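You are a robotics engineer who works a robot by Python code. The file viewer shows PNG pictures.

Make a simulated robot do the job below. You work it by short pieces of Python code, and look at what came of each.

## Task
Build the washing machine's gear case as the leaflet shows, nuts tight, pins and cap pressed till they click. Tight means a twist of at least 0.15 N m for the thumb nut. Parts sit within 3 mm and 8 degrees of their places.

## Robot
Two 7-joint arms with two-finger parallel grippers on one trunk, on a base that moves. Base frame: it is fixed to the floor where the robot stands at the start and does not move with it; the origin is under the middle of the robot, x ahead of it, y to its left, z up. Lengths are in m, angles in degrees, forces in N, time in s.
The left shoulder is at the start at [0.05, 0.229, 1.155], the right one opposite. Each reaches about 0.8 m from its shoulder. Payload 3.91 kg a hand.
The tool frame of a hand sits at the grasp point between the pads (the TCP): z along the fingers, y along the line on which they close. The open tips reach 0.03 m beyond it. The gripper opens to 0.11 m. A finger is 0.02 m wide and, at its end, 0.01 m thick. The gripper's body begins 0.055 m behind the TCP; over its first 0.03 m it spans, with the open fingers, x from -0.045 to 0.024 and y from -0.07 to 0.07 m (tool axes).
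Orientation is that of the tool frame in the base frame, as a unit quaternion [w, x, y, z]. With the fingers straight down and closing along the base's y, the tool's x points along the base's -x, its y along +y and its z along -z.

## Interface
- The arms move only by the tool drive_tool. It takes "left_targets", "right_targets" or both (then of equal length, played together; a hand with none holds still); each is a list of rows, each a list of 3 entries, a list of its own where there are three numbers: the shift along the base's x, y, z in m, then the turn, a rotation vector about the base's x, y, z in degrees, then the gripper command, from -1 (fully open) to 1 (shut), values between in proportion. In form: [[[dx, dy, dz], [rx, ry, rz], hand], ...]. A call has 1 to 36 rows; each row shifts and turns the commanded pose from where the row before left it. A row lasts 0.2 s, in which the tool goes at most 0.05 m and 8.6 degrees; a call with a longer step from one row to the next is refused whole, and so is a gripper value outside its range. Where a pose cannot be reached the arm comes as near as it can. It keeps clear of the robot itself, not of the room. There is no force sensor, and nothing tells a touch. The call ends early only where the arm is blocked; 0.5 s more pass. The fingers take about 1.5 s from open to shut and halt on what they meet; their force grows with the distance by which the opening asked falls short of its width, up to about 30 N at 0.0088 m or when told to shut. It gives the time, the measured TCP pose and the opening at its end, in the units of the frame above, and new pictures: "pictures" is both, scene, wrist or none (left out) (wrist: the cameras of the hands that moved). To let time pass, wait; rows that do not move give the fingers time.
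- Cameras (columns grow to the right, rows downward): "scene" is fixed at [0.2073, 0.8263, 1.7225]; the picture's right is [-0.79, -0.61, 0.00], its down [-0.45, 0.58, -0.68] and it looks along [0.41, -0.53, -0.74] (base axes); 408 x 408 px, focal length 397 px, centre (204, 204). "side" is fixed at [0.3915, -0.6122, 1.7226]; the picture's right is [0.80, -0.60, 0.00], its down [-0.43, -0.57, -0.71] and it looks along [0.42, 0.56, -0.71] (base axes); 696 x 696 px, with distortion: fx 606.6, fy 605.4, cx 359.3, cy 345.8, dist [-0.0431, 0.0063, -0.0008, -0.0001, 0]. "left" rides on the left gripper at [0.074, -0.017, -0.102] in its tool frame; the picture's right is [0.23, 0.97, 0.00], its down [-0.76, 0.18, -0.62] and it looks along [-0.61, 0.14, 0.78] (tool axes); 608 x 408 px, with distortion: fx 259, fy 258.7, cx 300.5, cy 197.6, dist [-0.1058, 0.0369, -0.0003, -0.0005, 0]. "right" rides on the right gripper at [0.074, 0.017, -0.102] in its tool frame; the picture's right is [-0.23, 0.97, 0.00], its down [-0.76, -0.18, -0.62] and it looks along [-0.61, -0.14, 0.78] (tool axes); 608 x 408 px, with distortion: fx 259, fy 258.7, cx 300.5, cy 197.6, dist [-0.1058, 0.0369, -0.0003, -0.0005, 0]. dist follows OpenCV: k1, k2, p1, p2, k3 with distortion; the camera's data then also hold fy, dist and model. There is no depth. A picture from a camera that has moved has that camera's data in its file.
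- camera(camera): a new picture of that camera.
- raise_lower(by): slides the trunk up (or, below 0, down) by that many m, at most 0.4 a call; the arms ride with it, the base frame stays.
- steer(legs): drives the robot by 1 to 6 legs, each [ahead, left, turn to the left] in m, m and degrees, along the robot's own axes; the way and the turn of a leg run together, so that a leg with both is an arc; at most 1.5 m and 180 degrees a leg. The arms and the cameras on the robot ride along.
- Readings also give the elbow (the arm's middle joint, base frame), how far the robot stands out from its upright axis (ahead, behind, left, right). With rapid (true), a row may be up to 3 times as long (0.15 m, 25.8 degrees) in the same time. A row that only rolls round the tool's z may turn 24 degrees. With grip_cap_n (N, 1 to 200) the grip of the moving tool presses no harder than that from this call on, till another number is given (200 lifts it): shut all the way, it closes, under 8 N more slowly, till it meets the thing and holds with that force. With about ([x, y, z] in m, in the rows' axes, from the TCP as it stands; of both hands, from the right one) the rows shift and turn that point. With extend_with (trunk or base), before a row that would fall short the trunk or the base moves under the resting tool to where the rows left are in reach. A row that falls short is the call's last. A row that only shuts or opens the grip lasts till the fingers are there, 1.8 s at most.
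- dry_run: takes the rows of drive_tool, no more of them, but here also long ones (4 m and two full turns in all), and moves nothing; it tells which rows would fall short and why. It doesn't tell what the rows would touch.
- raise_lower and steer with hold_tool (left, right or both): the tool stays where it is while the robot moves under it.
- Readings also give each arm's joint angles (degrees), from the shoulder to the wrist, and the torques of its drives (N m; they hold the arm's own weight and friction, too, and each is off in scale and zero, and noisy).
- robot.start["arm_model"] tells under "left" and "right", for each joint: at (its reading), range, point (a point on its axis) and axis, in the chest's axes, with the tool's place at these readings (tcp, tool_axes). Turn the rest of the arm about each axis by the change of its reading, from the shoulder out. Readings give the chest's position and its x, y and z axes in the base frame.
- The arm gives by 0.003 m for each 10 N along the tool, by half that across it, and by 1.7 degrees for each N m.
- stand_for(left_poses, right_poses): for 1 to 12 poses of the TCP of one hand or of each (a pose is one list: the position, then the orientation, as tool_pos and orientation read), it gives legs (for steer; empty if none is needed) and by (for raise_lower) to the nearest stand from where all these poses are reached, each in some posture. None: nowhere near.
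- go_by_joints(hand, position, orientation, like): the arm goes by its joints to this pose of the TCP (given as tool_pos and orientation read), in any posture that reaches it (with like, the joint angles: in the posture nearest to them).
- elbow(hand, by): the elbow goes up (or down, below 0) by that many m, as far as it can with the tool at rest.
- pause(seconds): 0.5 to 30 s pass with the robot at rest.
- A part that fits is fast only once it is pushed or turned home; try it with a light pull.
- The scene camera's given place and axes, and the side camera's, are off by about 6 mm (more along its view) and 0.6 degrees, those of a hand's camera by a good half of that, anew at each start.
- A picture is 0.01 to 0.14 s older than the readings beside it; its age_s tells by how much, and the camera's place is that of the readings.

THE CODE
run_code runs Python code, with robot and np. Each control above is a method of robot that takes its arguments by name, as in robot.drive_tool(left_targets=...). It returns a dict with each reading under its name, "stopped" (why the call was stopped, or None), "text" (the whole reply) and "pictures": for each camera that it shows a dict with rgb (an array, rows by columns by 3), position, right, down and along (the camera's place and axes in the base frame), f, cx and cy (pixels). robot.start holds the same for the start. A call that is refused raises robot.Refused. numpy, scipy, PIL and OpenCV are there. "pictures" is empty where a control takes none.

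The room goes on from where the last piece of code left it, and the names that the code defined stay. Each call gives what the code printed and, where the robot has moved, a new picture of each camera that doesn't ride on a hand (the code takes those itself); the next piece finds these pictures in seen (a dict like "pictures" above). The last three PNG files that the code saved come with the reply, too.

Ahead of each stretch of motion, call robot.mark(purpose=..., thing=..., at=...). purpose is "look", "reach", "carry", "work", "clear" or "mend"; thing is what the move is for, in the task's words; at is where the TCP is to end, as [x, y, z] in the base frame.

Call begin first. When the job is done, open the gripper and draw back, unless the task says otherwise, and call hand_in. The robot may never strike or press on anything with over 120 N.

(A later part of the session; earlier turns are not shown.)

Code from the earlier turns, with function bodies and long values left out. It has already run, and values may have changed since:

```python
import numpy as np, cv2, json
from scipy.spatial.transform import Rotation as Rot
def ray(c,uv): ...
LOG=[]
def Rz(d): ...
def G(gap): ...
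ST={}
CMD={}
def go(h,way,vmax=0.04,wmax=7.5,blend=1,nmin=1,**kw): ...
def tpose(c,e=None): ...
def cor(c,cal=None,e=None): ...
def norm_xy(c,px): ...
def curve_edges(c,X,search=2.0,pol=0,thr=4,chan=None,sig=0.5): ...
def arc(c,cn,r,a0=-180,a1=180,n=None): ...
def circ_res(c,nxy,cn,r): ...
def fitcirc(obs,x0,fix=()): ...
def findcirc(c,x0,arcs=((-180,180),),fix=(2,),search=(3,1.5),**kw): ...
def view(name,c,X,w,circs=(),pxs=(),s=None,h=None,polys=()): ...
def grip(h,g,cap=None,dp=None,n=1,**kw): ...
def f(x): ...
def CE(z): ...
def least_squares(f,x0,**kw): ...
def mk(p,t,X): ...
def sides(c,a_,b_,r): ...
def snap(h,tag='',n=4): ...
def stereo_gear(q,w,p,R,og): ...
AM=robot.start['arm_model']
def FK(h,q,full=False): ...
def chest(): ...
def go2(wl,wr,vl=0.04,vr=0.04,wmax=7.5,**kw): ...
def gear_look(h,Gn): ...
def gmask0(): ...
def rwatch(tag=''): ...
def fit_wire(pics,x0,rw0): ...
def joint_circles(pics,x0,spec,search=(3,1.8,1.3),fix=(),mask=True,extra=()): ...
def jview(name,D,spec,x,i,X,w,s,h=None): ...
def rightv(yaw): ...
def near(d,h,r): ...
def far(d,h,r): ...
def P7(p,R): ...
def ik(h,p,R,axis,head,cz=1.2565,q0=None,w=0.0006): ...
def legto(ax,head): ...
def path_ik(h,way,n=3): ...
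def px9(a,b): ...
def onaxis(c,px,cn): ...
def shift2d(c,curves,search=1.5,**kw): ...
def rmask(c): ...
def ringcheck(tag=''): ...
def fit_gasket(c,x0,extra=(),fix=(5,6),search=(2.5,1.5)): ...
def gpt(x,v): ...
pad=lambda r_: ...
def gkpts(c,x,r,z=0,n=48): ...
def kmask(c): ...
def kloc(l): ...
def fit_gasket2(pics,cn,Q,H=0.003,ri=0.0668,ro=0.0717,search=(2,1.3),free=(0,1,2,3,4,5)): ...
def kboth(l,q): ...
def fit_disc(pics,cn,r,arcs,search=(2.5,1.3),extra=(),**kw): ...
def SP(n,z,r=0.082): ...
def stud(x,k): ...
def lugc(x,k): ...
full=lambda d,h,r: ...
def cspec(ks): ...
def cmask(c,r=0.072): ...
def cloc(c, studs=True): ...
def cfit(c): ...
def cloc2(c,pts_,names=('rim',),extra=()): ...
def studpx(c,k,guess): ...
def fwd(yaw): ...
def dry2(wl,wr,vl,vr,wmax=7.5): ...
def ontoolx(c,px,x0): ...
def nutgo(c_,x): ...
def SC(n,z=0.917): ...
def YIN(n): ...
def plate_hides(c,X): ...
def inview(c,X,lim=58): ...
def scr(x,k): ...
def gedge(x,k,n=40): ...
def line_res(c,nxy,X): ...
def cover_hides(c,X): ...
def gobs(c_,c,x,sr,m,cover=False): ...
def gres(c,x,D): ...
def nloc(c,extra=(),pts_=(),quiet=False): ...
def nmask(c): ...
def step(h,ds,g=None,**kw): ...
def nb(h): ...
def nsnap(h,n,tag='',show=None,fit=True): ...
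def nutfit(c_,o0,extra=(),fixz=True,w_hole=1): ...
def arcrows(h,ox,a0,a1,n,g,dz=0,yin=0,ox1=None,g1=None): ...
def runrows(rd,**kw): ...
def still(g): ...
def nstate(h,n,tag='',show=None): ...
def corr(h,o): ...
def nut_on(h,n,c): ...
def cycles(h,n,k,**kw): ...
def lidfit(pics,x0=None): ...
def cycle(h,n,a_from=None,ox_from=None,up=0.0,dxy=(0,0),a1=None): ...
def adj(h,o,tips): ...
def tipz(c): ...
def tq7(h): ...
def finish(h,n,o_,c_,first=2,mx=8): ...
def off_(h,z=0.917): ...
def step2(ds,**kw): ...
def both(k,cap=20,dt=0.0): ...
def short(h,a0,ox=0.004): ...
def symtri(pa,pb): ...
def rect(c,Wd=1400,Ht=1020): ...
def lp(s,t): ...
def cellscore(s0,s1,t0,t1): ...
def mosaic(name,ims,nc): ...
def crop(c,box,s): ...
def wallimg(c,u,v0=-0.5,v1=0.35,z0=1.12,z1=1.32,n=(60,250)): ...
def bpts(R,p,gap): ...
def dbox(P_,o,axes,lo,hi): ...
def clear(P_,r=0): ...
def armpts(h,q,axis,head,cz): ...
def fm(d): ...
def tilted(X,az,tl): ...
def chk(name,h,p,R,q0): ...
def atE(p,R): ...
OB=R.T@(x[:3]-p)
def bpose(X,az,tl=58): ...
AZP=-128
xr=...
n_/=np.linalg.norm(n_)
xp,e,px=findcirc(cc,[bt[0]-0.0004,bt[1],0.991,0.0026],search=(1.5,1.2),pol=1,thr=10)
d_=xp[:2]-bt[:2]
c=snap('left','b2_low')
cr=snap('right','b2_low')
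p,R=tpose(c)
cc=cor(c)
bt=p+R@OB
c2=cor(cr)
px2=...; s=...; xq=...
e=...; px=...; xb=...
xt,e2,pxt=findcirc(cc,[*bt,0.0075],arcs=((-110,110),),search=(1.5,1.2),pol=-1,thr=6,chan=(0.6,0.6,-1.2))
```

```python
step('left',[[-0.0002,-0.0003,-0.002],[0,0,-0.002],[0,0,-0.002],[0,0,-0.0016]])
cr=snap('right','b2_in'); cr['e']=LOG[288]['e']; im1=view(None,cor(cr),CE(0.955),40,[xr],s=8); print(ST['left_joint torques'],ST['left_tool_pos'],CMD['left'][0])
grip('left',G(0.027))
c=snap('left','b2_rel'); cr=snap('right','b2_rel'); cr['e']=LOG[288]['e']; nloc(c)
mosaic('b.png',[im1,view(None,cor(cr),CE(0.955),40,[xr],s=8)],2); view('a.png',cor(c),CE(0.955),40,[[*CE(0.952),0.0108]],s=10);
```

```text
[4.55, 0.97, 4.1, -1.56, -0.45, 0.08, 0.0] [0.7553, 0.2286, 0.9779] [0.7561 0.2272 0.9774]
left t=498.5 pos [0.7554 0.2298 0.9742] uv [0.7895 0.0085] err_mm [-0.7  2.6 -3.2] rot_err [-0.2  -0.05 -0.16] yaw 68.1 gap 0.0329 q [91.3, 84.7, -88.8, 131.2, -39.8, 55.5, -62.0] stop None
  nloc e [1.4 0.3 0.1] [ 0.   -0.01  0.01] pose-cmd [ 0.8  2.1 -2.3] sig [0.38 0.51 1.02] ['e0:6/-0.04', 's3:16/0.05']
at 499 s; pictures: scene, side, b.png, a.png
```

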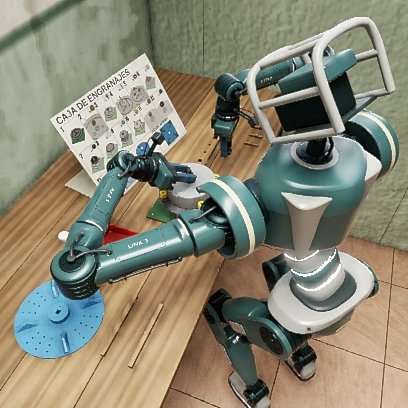

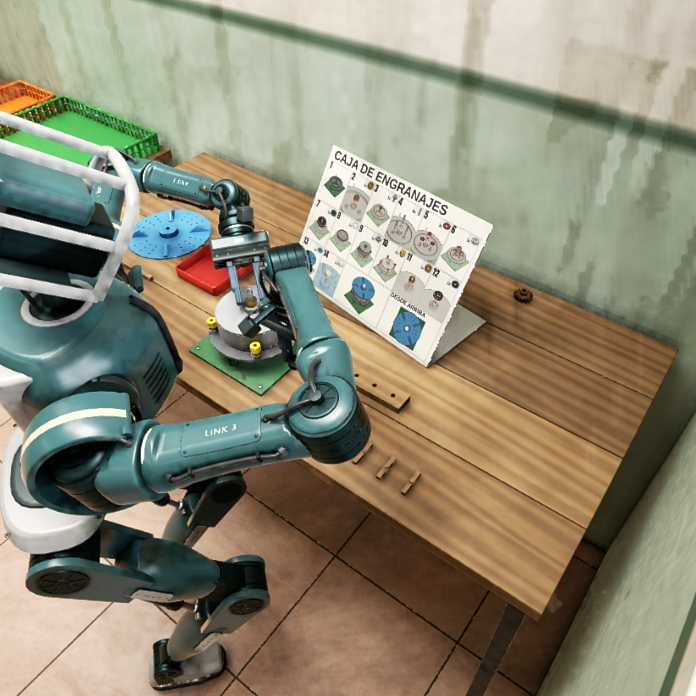

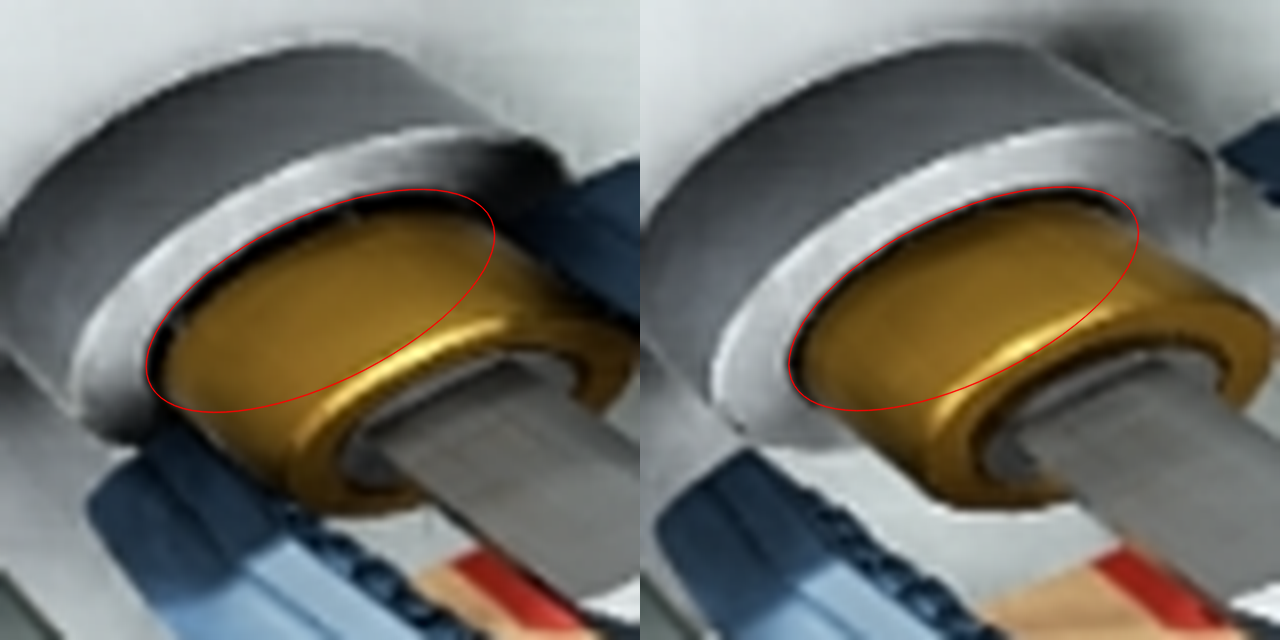

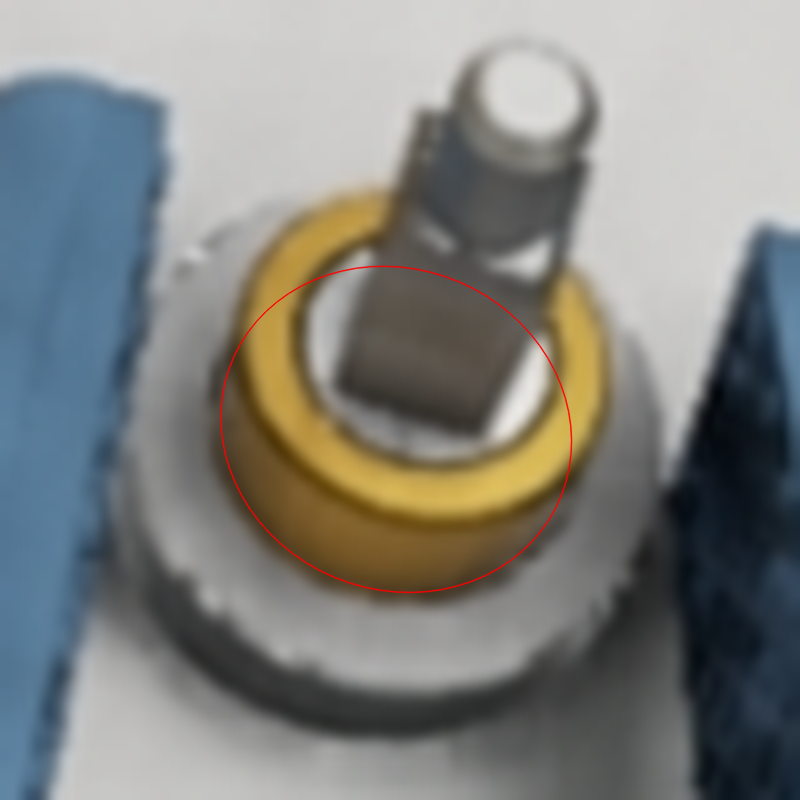

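```python
cc=cor(c); p,R=tpose(c); YB=(0.6,0.6,-1.2)
def fitboss(cc,z=0.9515):
    xb=np.array([*CE(z),0.0168])
    for sr in(2.2,1.3):
        px=np.vstack([curve_edges(cc,arc(cc,xb[:3],xb[3],a0,a1,20),sr,pol=pl,thr=5) for a0,a1,pl in((-60,60,1),(100,135,-1),(-150,-115,-1))]); xb,e=fitcirc([(cc,px)],xb,fix=(2,))
    return xb,e,px
xb,e,px=fitboss(cc)
xt=np.array([*CE(0.9635),0.0108])
for sr in(2.2,1.3):
    pxt=curve_edges(cc,arc(cc,xt[:3],xt[3],-150,140,50),sr,pol=1,thr=6,chan=(1,1,-2)); xt,e2=fitcirc([(cc,pxt)],xt,fix=(2,))
fp=fwd(AZP+16.3); lp_=np.cross([0,0,1],fp)
d_=xb[:3]-xt[:3]; print('boss',(xb[:2]-CE(0)[:2])*1000,xb[3],e,'bush',(xt[:2]-CE(0)[:2])*1000,xt[3],e2,'to go: ahead',d_@fp*1000,'left',d_@lp_*1000)
corner=p+0.0297*R[:,2]-0.0096*R[:,0]; d2=corner-xt[:3]; print('corner z',corner[2],'ahead',d2@fp*1000,'left',d2@lp_*1000,ST['left_finger_gap'])
view('a.png',cc,CE(0.955),35,[xb,xt],[px,pxt],s=12);
```

```text
boss [-0.1809  0.3002] 0.016595599328383438 0.45453679094952704 bush [0.2379 0.1984] 0.010363496619050661 0.25198655398571757 to go: ahead 0.060225228514806495 left -0.42682886061090675
corner z 0.9512635084890831 ahead -0.4749706707247985 left -0.25081286381526474 0.0329
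at 499 s; pictures: a.png
```

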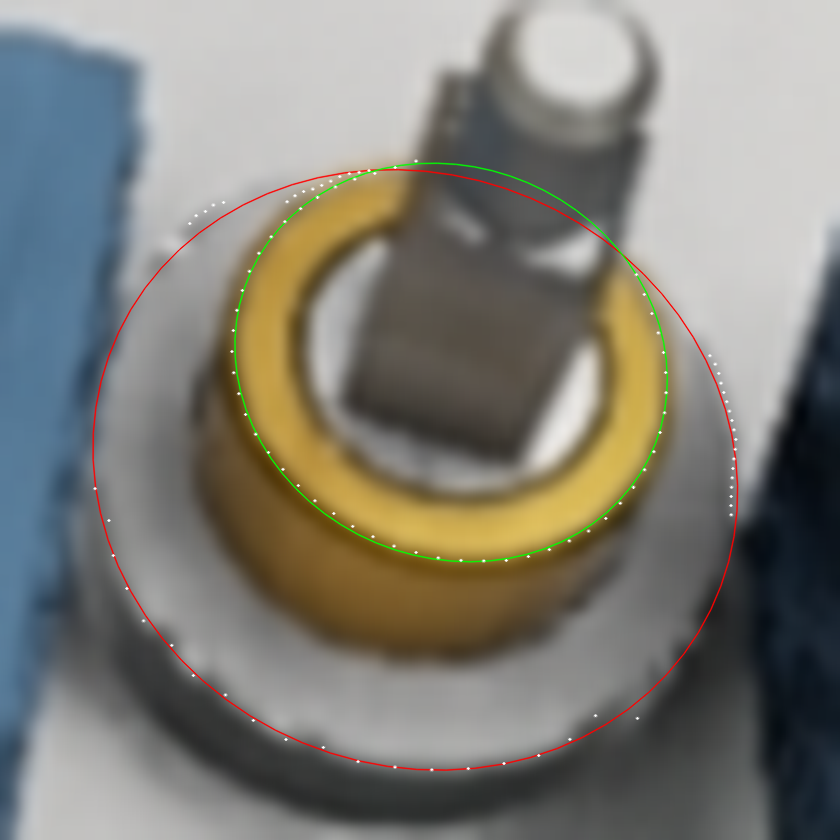

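```python
def relfit(c,cr,h0=0.0115,show=True):
    cc=cor(c); c2=cor(cr)
    # x: boss xy (left view), boss xy (right view), bushing offset xy, its top over the boss top, boss r, bushing r, bore r
    x=np.array([*CE(0)[:2],xr[0],xr[1],0,0,h0,0.0167,0.0105,0.0076])
    def C_(x):
        bl=np.r_[x[:2],0.9515]; br=np.r_[x[2:4],0.9507]; d=np.r_[x[4:7]]
        return [(cc,bl,x[7],[(-60,60)],dict(pol=1,thr=5)),(cc,bl,x[7],[(100,135),(-150,-115)],dict(pol=-1,thr=5)),(cc,bl+d,x[8],[(-70,70)],dict(pol=1,thr=8)),(cc,bl+d,x[9],[(-120,110)],dict(pol=1,thr=6,chan=(-1,-1,2))),
                (c2,br,x[7],[(-80,60)],dict(pol=1,thr=8)),(c2,br+d,x[9],[(-100,100)],dict(pol=-1,thr=6,chan=(1,0.5,-1.5)))]
    for sr in(2.2,1.5,1.2):
        D=[np.vstack([curve_edges(k,arc(k,cn,r_,a0,a1,24),sr,**kw) for a0,a1 in A_]) for k,cn,r_,A_,kw in C_(x)]
        N_=[norm_xy(t[0],px) if len(px) else None for t,px in zip(C_(x),D)]
        s=least_squares(lambda y:np.concatenate([circ_res(t[0],n,t[1],t[2]) for t,n in zip(C_(y),N_) if n is not None]),x,loss='soft_l1',f_scale=0.3,x_scale=0.001); x=s.x
    print('bushing off centre: ahead',round(np.r_[x[4:6],0]@fp*1000,2),'left',round(np.r_[x[4:6],0]@lp_*1000,2),'top over boss',round(x[6]*1000,2),(x[7:]*1000).round(2),np.median(abs(s.fun)).round(2))
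    T_=C_(x); mosaic('a.png',[view(None,k,CE(0.957),36,[[*t[1],t[2]] for t in T_ if t[0] is k],[px for t,px in zip(T_,D) if t[0] is k],s=9) for k in(cc,c2)],2); return x
xx=relfit(c,cr)
```

```text
bushing off centre: ahead -0.27 left 0.4 top over boss 12.54 [16.63 10.21  7.52] 0.18
at 499 s; pictures: a.png
```

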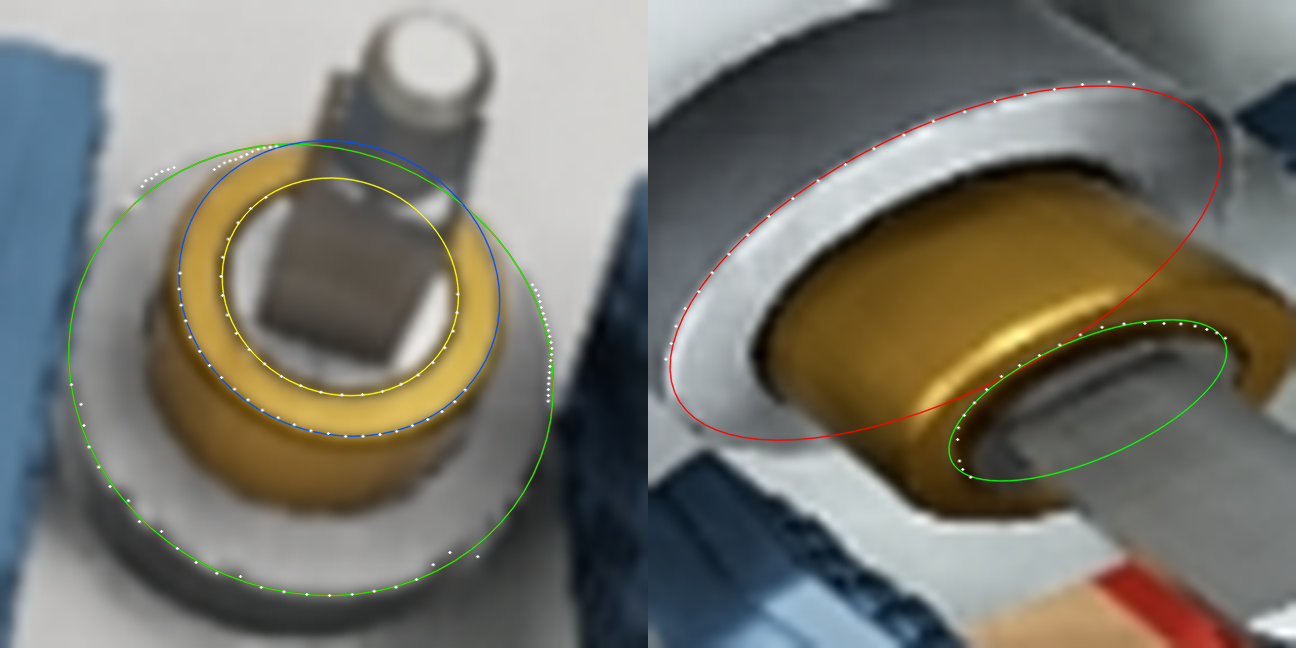

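```python
mk('mend','second bushing',CMD['left'][0]+[0,0,0.004])
runrows({'left':[still(G(0.037)),[[0,0,0.004],[0,0,0],G(0.037)],still(G(0.037))]})
c=snap('left','b2_re'); nloc(c); p,R=tpose(c); corner=p+0.0297*R[:,2]-0.0096*R[:,0]; xb,e,px=fitboss(cor(c)); d2=corner-xb[:3]; print('corner over boss',d2[2]*1000,'ahead',d2@fp*1000,'left',d2@lp_*1000,ST['left_finger_gap'])
cr=snap('right','b2_re'); cr['e']=LOG[288]['e']; xx=relfit(c,cr)
```

```text
nloc e [ 1.5  1.5 -0. ] [ 0.01 -0.01  0.01] pose-cmd [ 0.6  2.4 -1.6] sig [0.4  0.54 1.07] ['e0:6/-0.00', 's3:16/-0.00']
corner over boss 4.410995915158034 ahead -1.0072246235343505 left 0.3035261263786161 0.0367
bushing off centre: ahead -0.46 left 0.37 top over boss 12.26 [16.9  10.19  7.55] 0.11
at 500 s; pictures: scene, side, a.png
```

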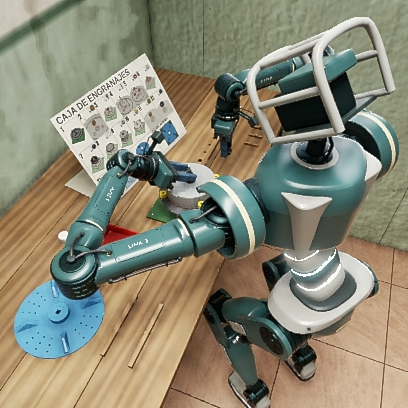

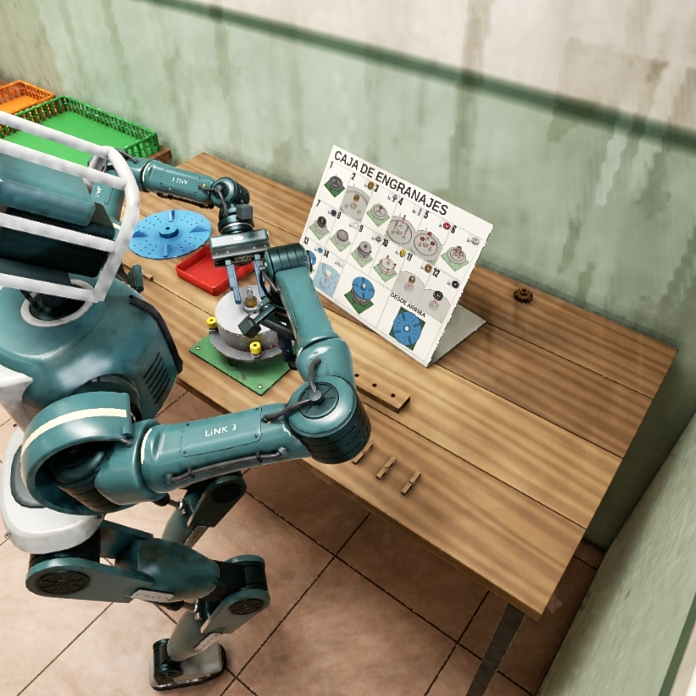

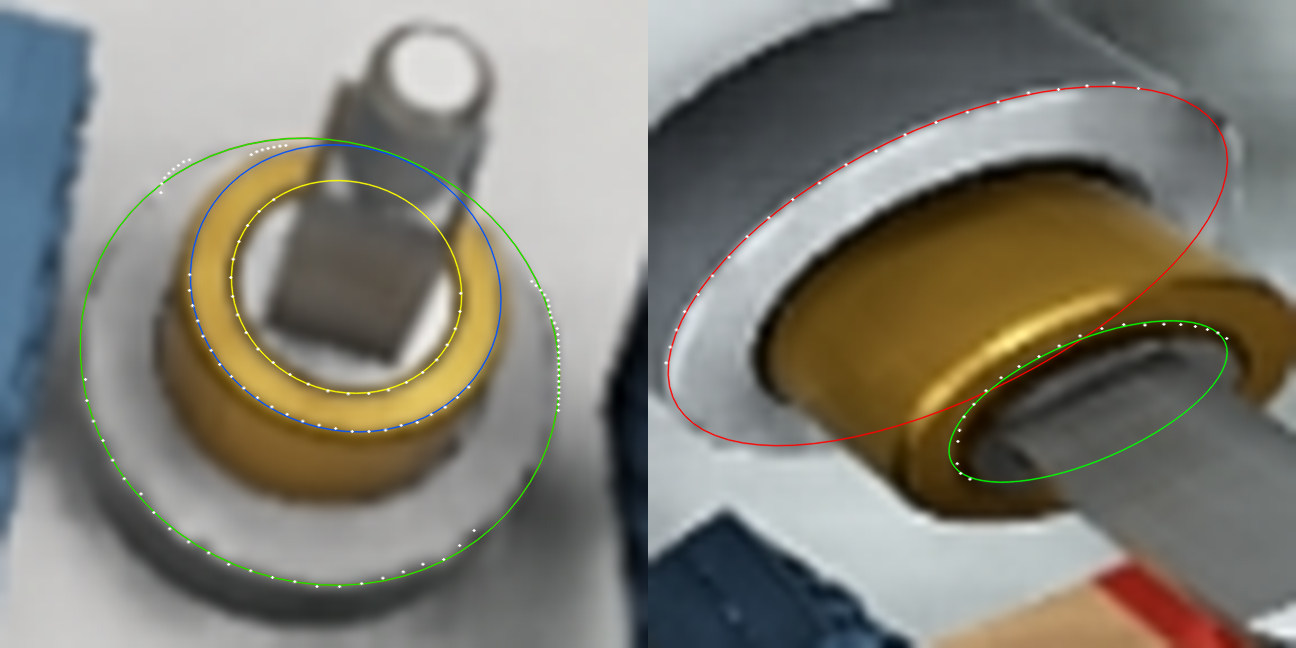

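```python
grip('left',1,cap=12,dp=0.001*fp-0.0003*lp_)
c=snap('left','b2_re2'); nloc(c); cr=snap('right','b2_re2'); cr['e']=LOG[288]['e']; xx=relfit(c,cr); print(ST['left_joint torques'])
p,R=tpose(c); corner=p+0.0297*R[:,2]-0.0096*R[:,0]; d2=corner-np.r_[xx[:2],0.9515]; print('corner over boss',d2[2]*1000,'ahead',d2@fp*1000,'left',d2@lp_*1000)
```

```text
left t=500.8 pos [0.7566 0.2278 0.9818] uv [0.7901 0.0063] err_mm [1.1 1.4 0.4] rot_err [-0.15 -0.02 -0.08] yaw 68.2 gap 0.0209 q [91.8, 84.3, -88.1, 131.1, -39.5, 55.9, -60.9] stop None
  nloc e [ 0.   1.3 -0.3] [0.01 0.   0.01] pose-cmd [ 0.9  1.4 -0.4] sig [0.39 0.57 1.14] ['s3:16/-0.03']
bushing off centre: ahead 0.01 left 1.42 top over boss 12.63 [16.62 10.21  7.52] 0.17
[6.68, 0.4, 5.82, -0.79, 0.49, -0.35, 0.05]
corner over boss 5.603050992608827 ahead 1.0002606162739214 left 1.5378524608974538
at 501 s; pictures: scene, side, a.png
```

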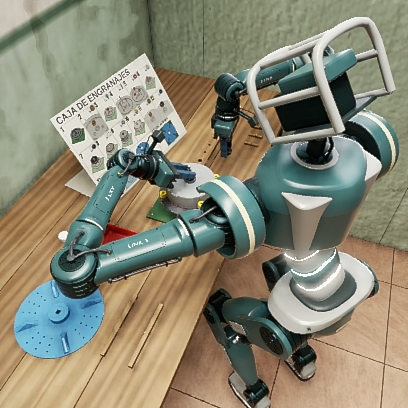

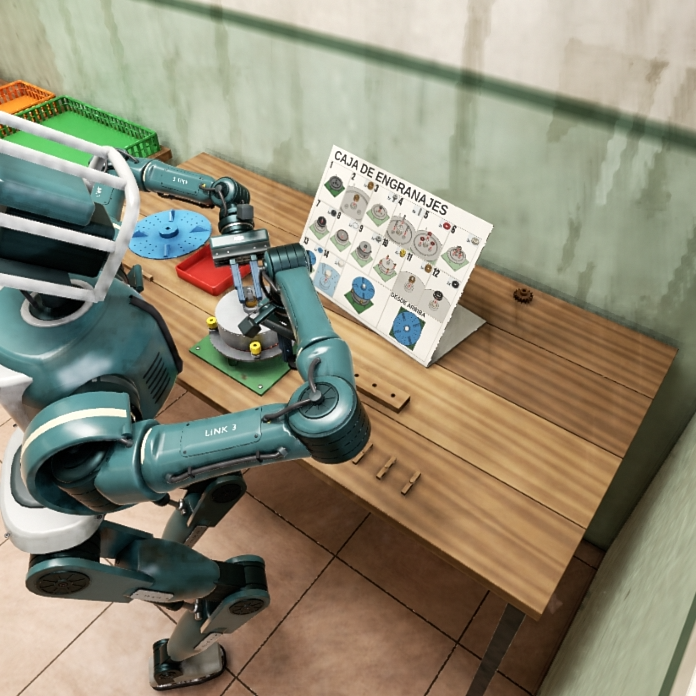

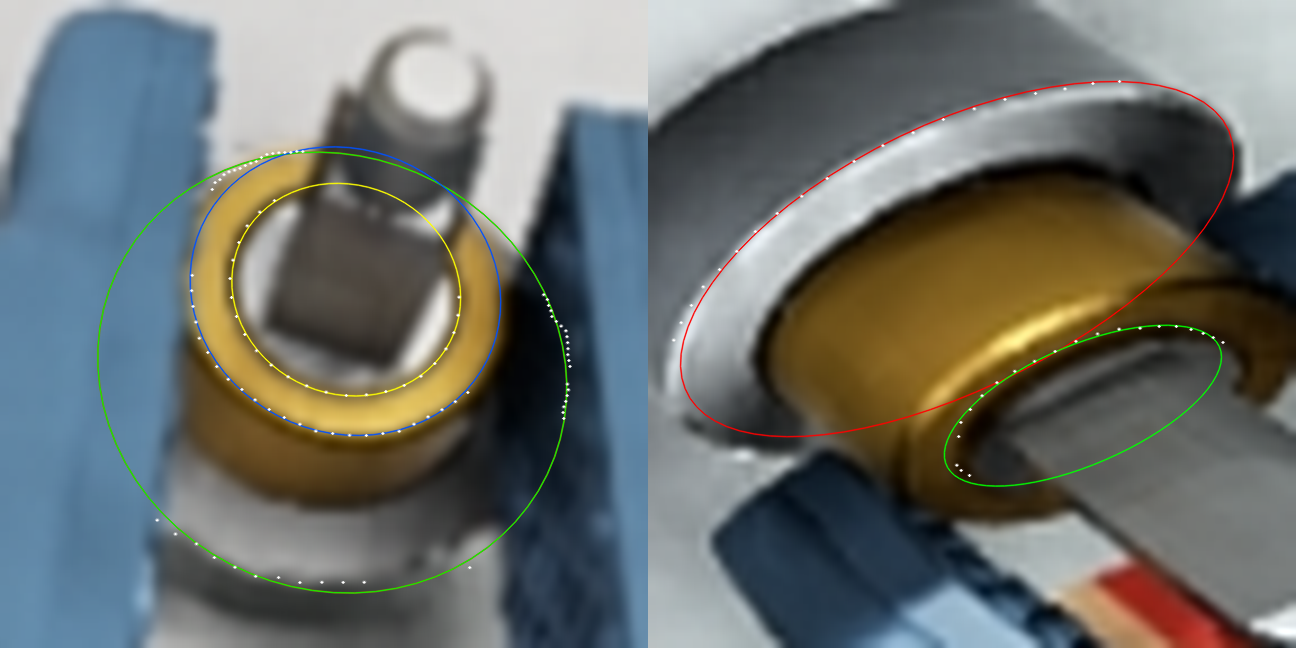

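```python
def side_pos(cr):
    c2=cor(cr); y=np.array([0,0.9525,0.0111])
    for sr in(2,1.3):
        px2=curve_edges(c2,arc(c2,np.r_[xr[:2]+y[0]*n_[:2],y[1]],y[2],-75,75,40),sr,pol=1,thr=4,chan=(0.6,0.6,-1.2)); N_=norm_xy(c2,px2)
        y=least_squares(lambda y:circ_res(c2,N_,np.r_[xr[:2]+y[0]*n_[:2],y[1]],y[2]),y,x_scale=0.001,loss='soft_l1',f_scale=0.3).x
    off=[]
    for X_ in sides(c2,np.r_[xr[:2],0.968],np.r_[xr[:2],0.974],0.0052):
        for u_ in curve_edges(c2,X_,2.5,thr=8):
            o_,v_=ray(c2,u_); t_=((xr[:2]-o_[:2])@v_[:2])/(v_[:2]@v_[:2]); off.append((o_+t_*v_-xr[:3])@n_)
    off=np.array(off)
    return 'left %.2f  lower edge over boss %.2f  r %.2f | shaft sides %.2f %.2f'%(y[0]*1000,(y[1]-0.9507)*1000,y[2]*1000,np.median(off[off<0])*1000,np.median(off[off>0])*1000)
for c_ in LOG[-9:]:
    if c_['cam']=='right' and c_['tag'] in('b2_in','b2_rel','b2_re','b2_re2'): print(c_['tag'],side_pos(c_))
```

```text
b2_in left 0.57  lower edge over boss 1.17  r 10.76 | shaft sides -5.21 5.44
b2_rel left 0.42  lower edge over boss 0.30  r 10.67 | shaft sides -5.26 5.43
b2_re left 0.40  lower edge over boss 0.38  r 10.73 | shaft sides -5.31 5.43
b2_re2 left 0.65  lower edge over boss 0.39  r 10.55 | shaft sides -5.23 5.43
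at 501 s; pictures: none, as the robot has not moved
```

```python
d_=0.0004*fp-0.00065*lp_
step('left',[d_+[0,0,-0.0003],[0,0,-0.0005]])
cr=snap('right','b2_re3'); cr['e']=LOG[288]['e']; print(side_pos(cr),ST['left_tool_pos'],ST['left_joint torques']); view('b.png',cor(cr),CE(0.955),40,[xr],s=10);
```

```text
left 0.48  lower edge over boss 0.32  r 10.48 | shaft sides -5.26 5.42 [0.7563, 0.2279, 0.9816] [5.32, -0.58, 4.39, -0.45, -0.07, 0.43, 0.11]
at 502 s; pictures: scene, side, b.png
```

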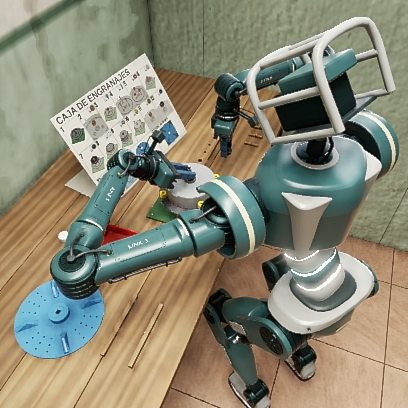

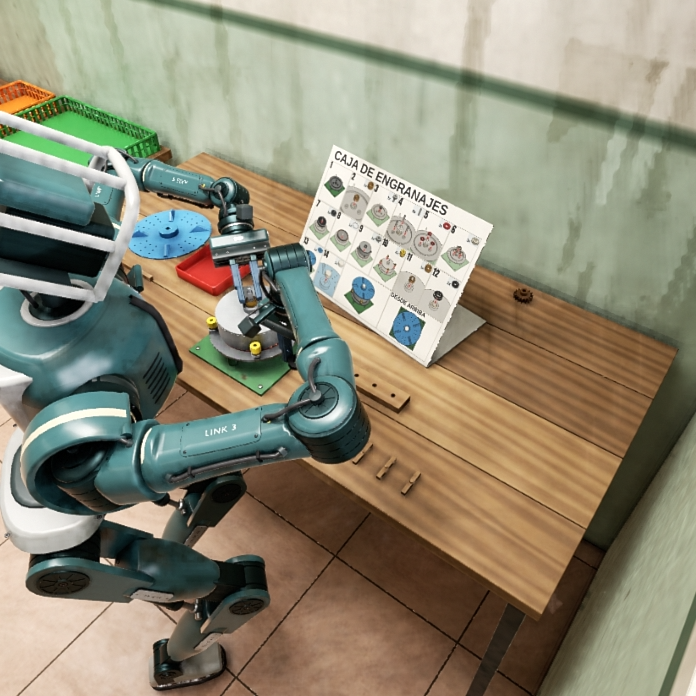

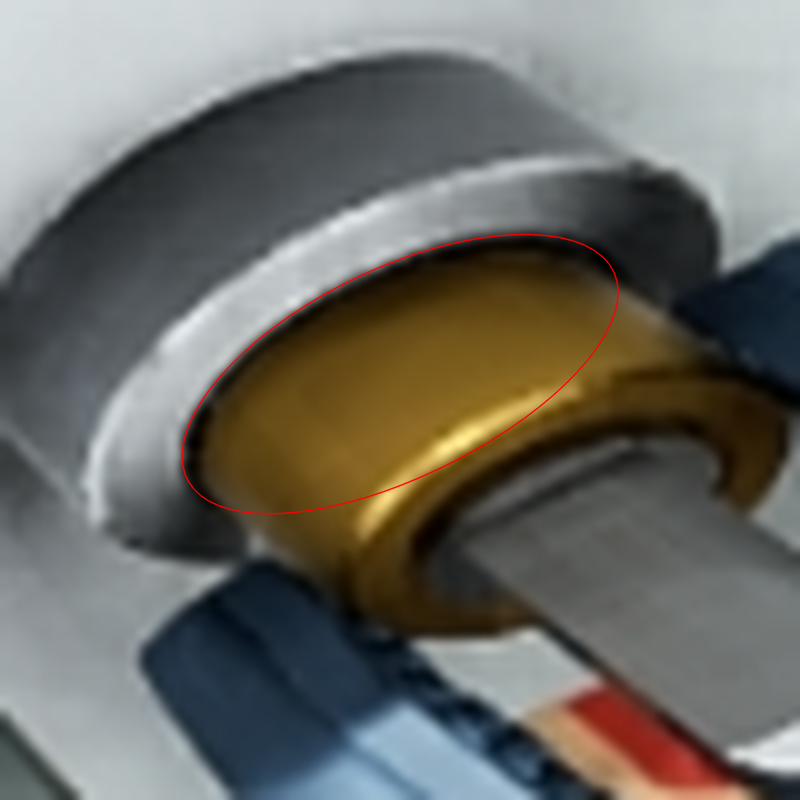

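```python
d_=0.0006*fp-0.0007*lp_
step('left',[d_+[0,0,-0.0003]])
cr=snap('right','b2_re4'); cr['e']=LOG[288]['e']; print(side_pos(cr),ST['left_tool_pos'],CMD['left'][0],ST['left_joint torques']); view('b.png',cor(cr),CE(0.955),40,[xr],s=10);
```

```text
left 0.56  lower edge over boss 0.32  r 10.45 | shaft sides -5.07 5.42 [0.7563, 0.2279, 0.9817] [0.7539 0.226  0.9803] [5.15, -0.02, 4.26, -0.02, 0.03, 0.2, 0.12]
at 502 s; pictures: scene, side, b.png
```

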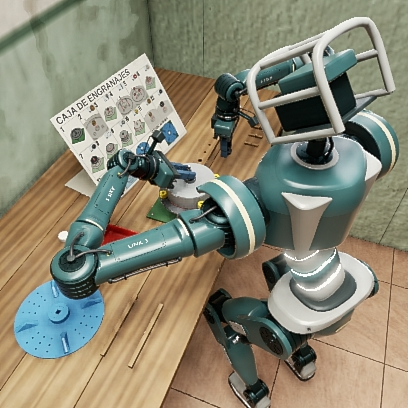

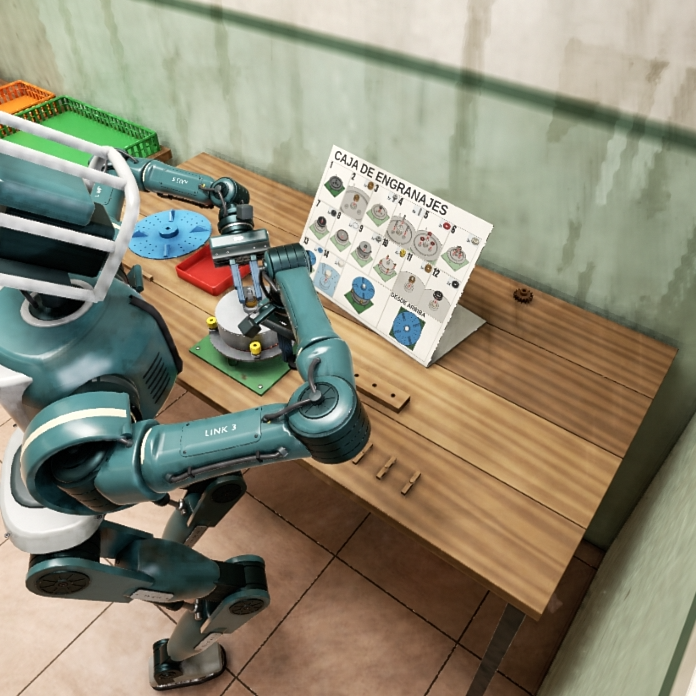

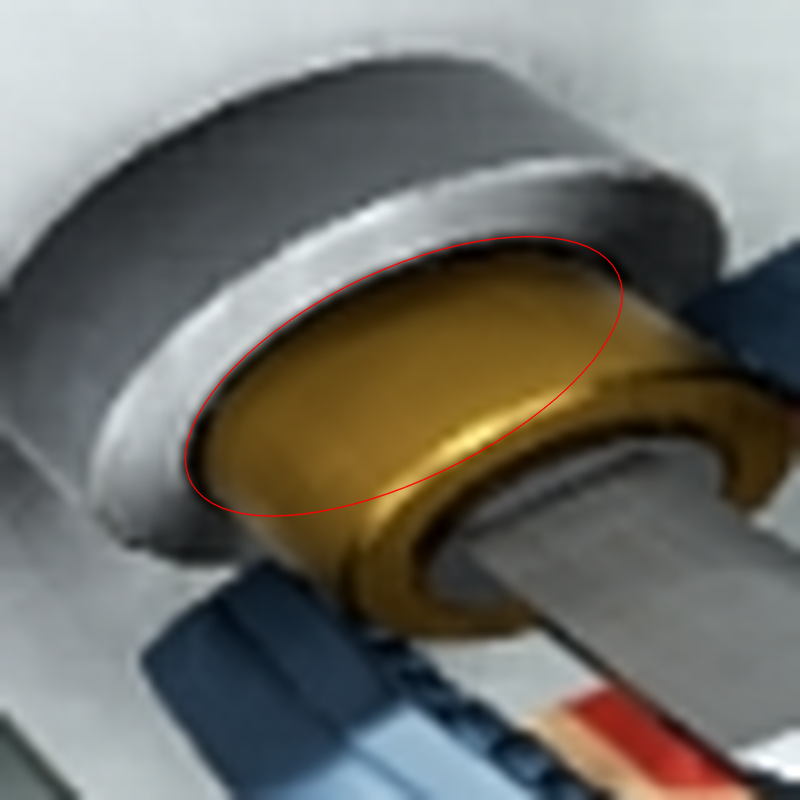

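```python
def wrench(h,dtq,X=None):
    q=ST[h+'_joint angles']; m=AM[h]; pts_=np.array(m['point']+[m['tcp']],float); ax_=np.array(m['axis'],float)
    for j in range(7):
        Q=Rot.from_rotvec(ax_[j]/np.linalg.norm(ax_[j])*np.radians(q[j]-m['at'][j])).as_matrix(); pts_[j+1:]=(pts_[j+1:]-pts_[j])@Q.T+pts_[j]; ax_[j+1:]=ax_[j+1:]@Q.T
    Rb=Rz(ST['robot x, y, heading'][2]); pts_=pts_@Rb.T+ST['chest position']; ax_=ax_@Rb.T; X=pts_[7] if X is None else X
    J=np.array([np.cross(ax_[j],X-pts_[j]) for j in range(7)]); w=1/np.array([0.3,0.3,0.25,0.25,0.12,0.1,0.06])
    return np.linalg.lstsq(J*w[:,None],np.array(dtq)*w,rcond=None)[0]     # force of the hand on the thing
t0=np.mean([[6.25,0.34,5.79,-1.05,0.43,-0.33,0.0],[6.68,0.4,5.82,-0.79,0.49,-0.35,0.05]],0)
for n,t in(('b2_in',[4.55,0.97,4.1,-1.56,-0.45,0.08,0.0]),('re3',[5.32,-0.58,4.39,-0.45,-0.07,0.43,0.11]),('re4',[5.15,-0.02,4.26,-0.02,0.03,0.2,0.12])):
    F=wrench('left',np.array(t)-t0,CE(0.955)); print(n,'ahead',(F@fp).round(1),'left',(F@lp_).round(1),'up',F[2].round(1))
for i in(16,18,19,20): print(i,LOG[i]['cp'],LOG[i]['tp'],LOG[i]['gap'])
mosaic('a.png',[view(None,cor(LOG[i]),CE(0.905),40,s=6) for i in(16,18,19,20)],4)
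```

```text
b2_in ahead -1.3 left 1.0 up -6.4
re3 ahead 0.6 left -1.3 up -5.1
re4 ahead 1.5 left -1.0 up -5.0
16 [0.7492 0.21   0.937 ] [0.7495 0.2097 0.9341] 0.0204
18 [0.748  0.2091 0.937 ] [0.7484 0.2115 0.9366] 0.0204
19 [0.748  0.2091 0.9292] [0.7467 0.2085 0.93  ] 0.0204
20 [0.7805 0.3949 1.    ] [0.7796 0.3947 0.9996] 0.0399
at 502 s; pictures: a.png
```

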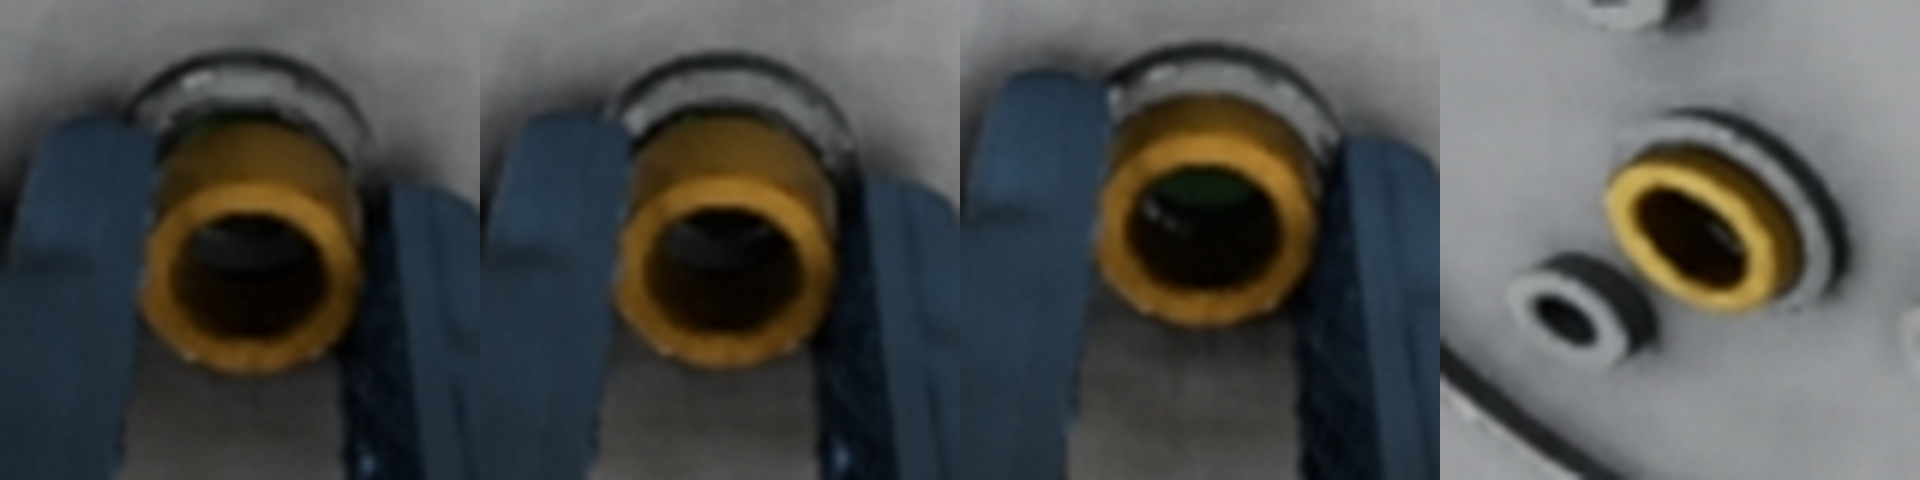

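```python
d_=0.0002*fp-0.0005*lp_
step('left',[d_+[0,0,0.0004],d_])
cr=snap('right','b2_re5'); cr['e']=LOG[288]['e']; F=wrench('left',np.array(ST['left_joint torques'])-t0,CE(0.955))
print(side_pos(cr),ST['left_tool_pos'],CMD['left'][0],(F@fp).round(1),(F@lp_).round(1),F[2].round(1)); view('b.png',cor(cr),CE(0.955),40,[xr],s=10);
```

```text
left 0.30  lower edge over boss -0.07  r 10.42 | shaft sides -5.80 4.91 [0.7557, 0.2269, 0.9808] [0.7528 0.226  0.9807] 3.2 -2.6 -3.7
at 502 s; pictures: scene, side, b.png
```

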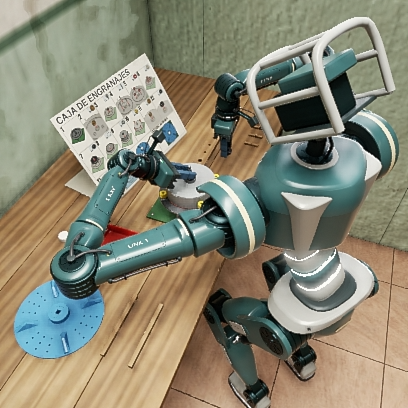

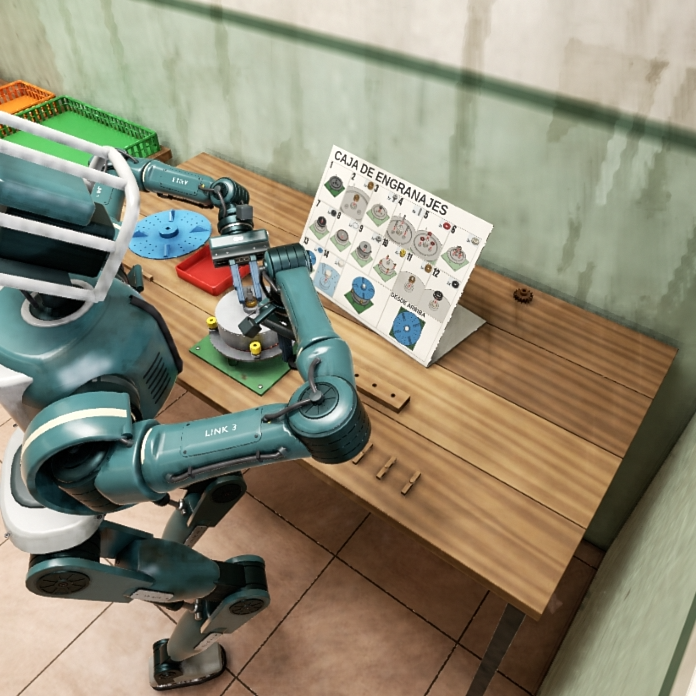

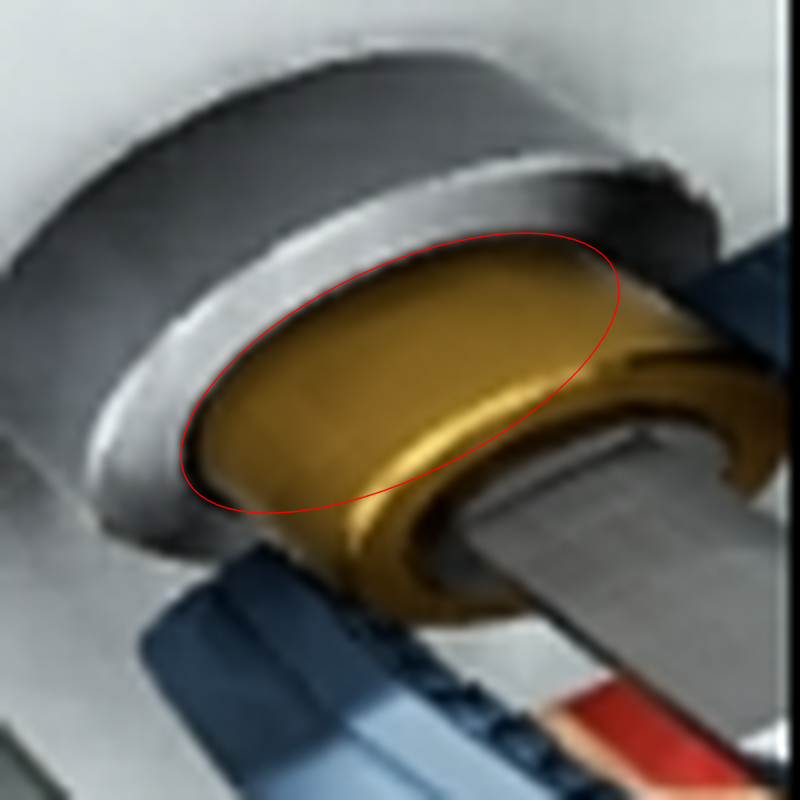

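```python
mk('work','second bushing',CMD['left'][0]-[0,0,0.003])
d_=-0.0003*fp+0.0005*lp_
step('left',[d_+[0,0,-0.001],d_+[0,0,-0.001],[0,0,-0.001]])
cr=snap('right','b2_re6'); cr['e']=LOG[288]['e']; F=wrench('left',np.array(ST['left_joint torques'])-t0,CE(0.955))
print(side_pos(cr),ST['left_tool_pos'],CMD['left'][0],(F@fp).round(1),(F@lp_).round(1),F[2].round(1)); view('b.png',cor(cr),CE(0.955),40,[xr],s=10);
```

```text
left 0.01  lower edge over boss -0.02  r 10.46 | shaft sides -4.25 4.79 [0.7546, 0.2256, 0.9753] [0.754  0.2261 0.9777] 2.9 -1.6 -1.4
at 503 s; pictures: scene, side, b.png
```

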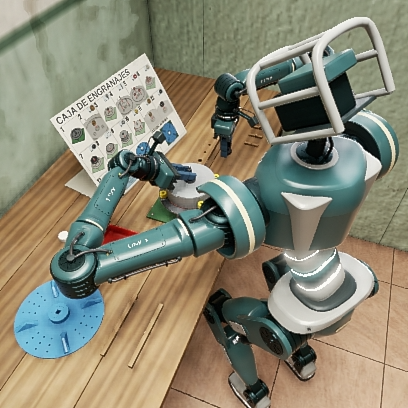

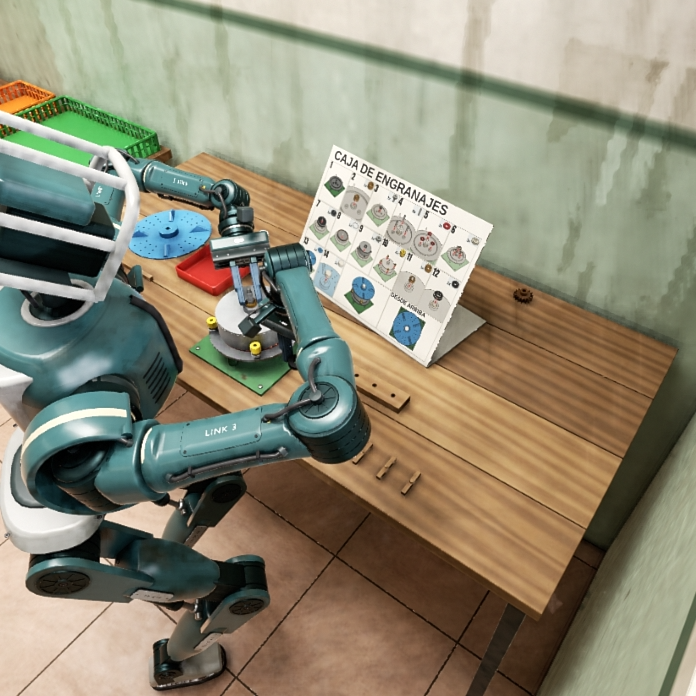

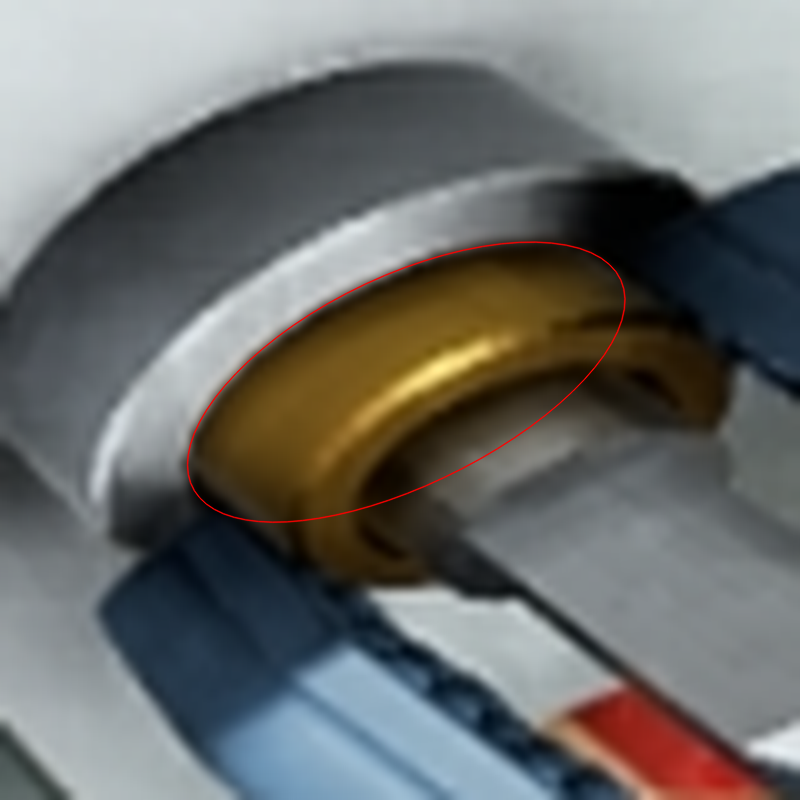

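```python
runrows({'left':[[[0.0003,0.0008,0.001],[0,0,0],G(0.03)],[[0,0,0.002],[0,0,0],G(0.03)],still(G(0.03))]})
c=snap('left','b2_rel2'); cr=snap('right','b2_rel2'); cr['e']=LOG[288]['e']; nloc(c); print(ST['left_finger_gap'])
mosaic('a.png',[view(None,cor(c),CE(0.957),40,s=8),view(None,cor(cr),CE(0.955),40,[xr],s=8)],2)
```

```text
nloc e [ 2.8  0.8 -0.4] [ 0.01 -0.    0.01] pose-cmd [ 0.5  2.1 -2.2] sig [0.41 0.55 1.12] ['e0:6/0.05', 's3:16/0.05']
0.0299
at 504 s; pictures: scene, side, a.png
```

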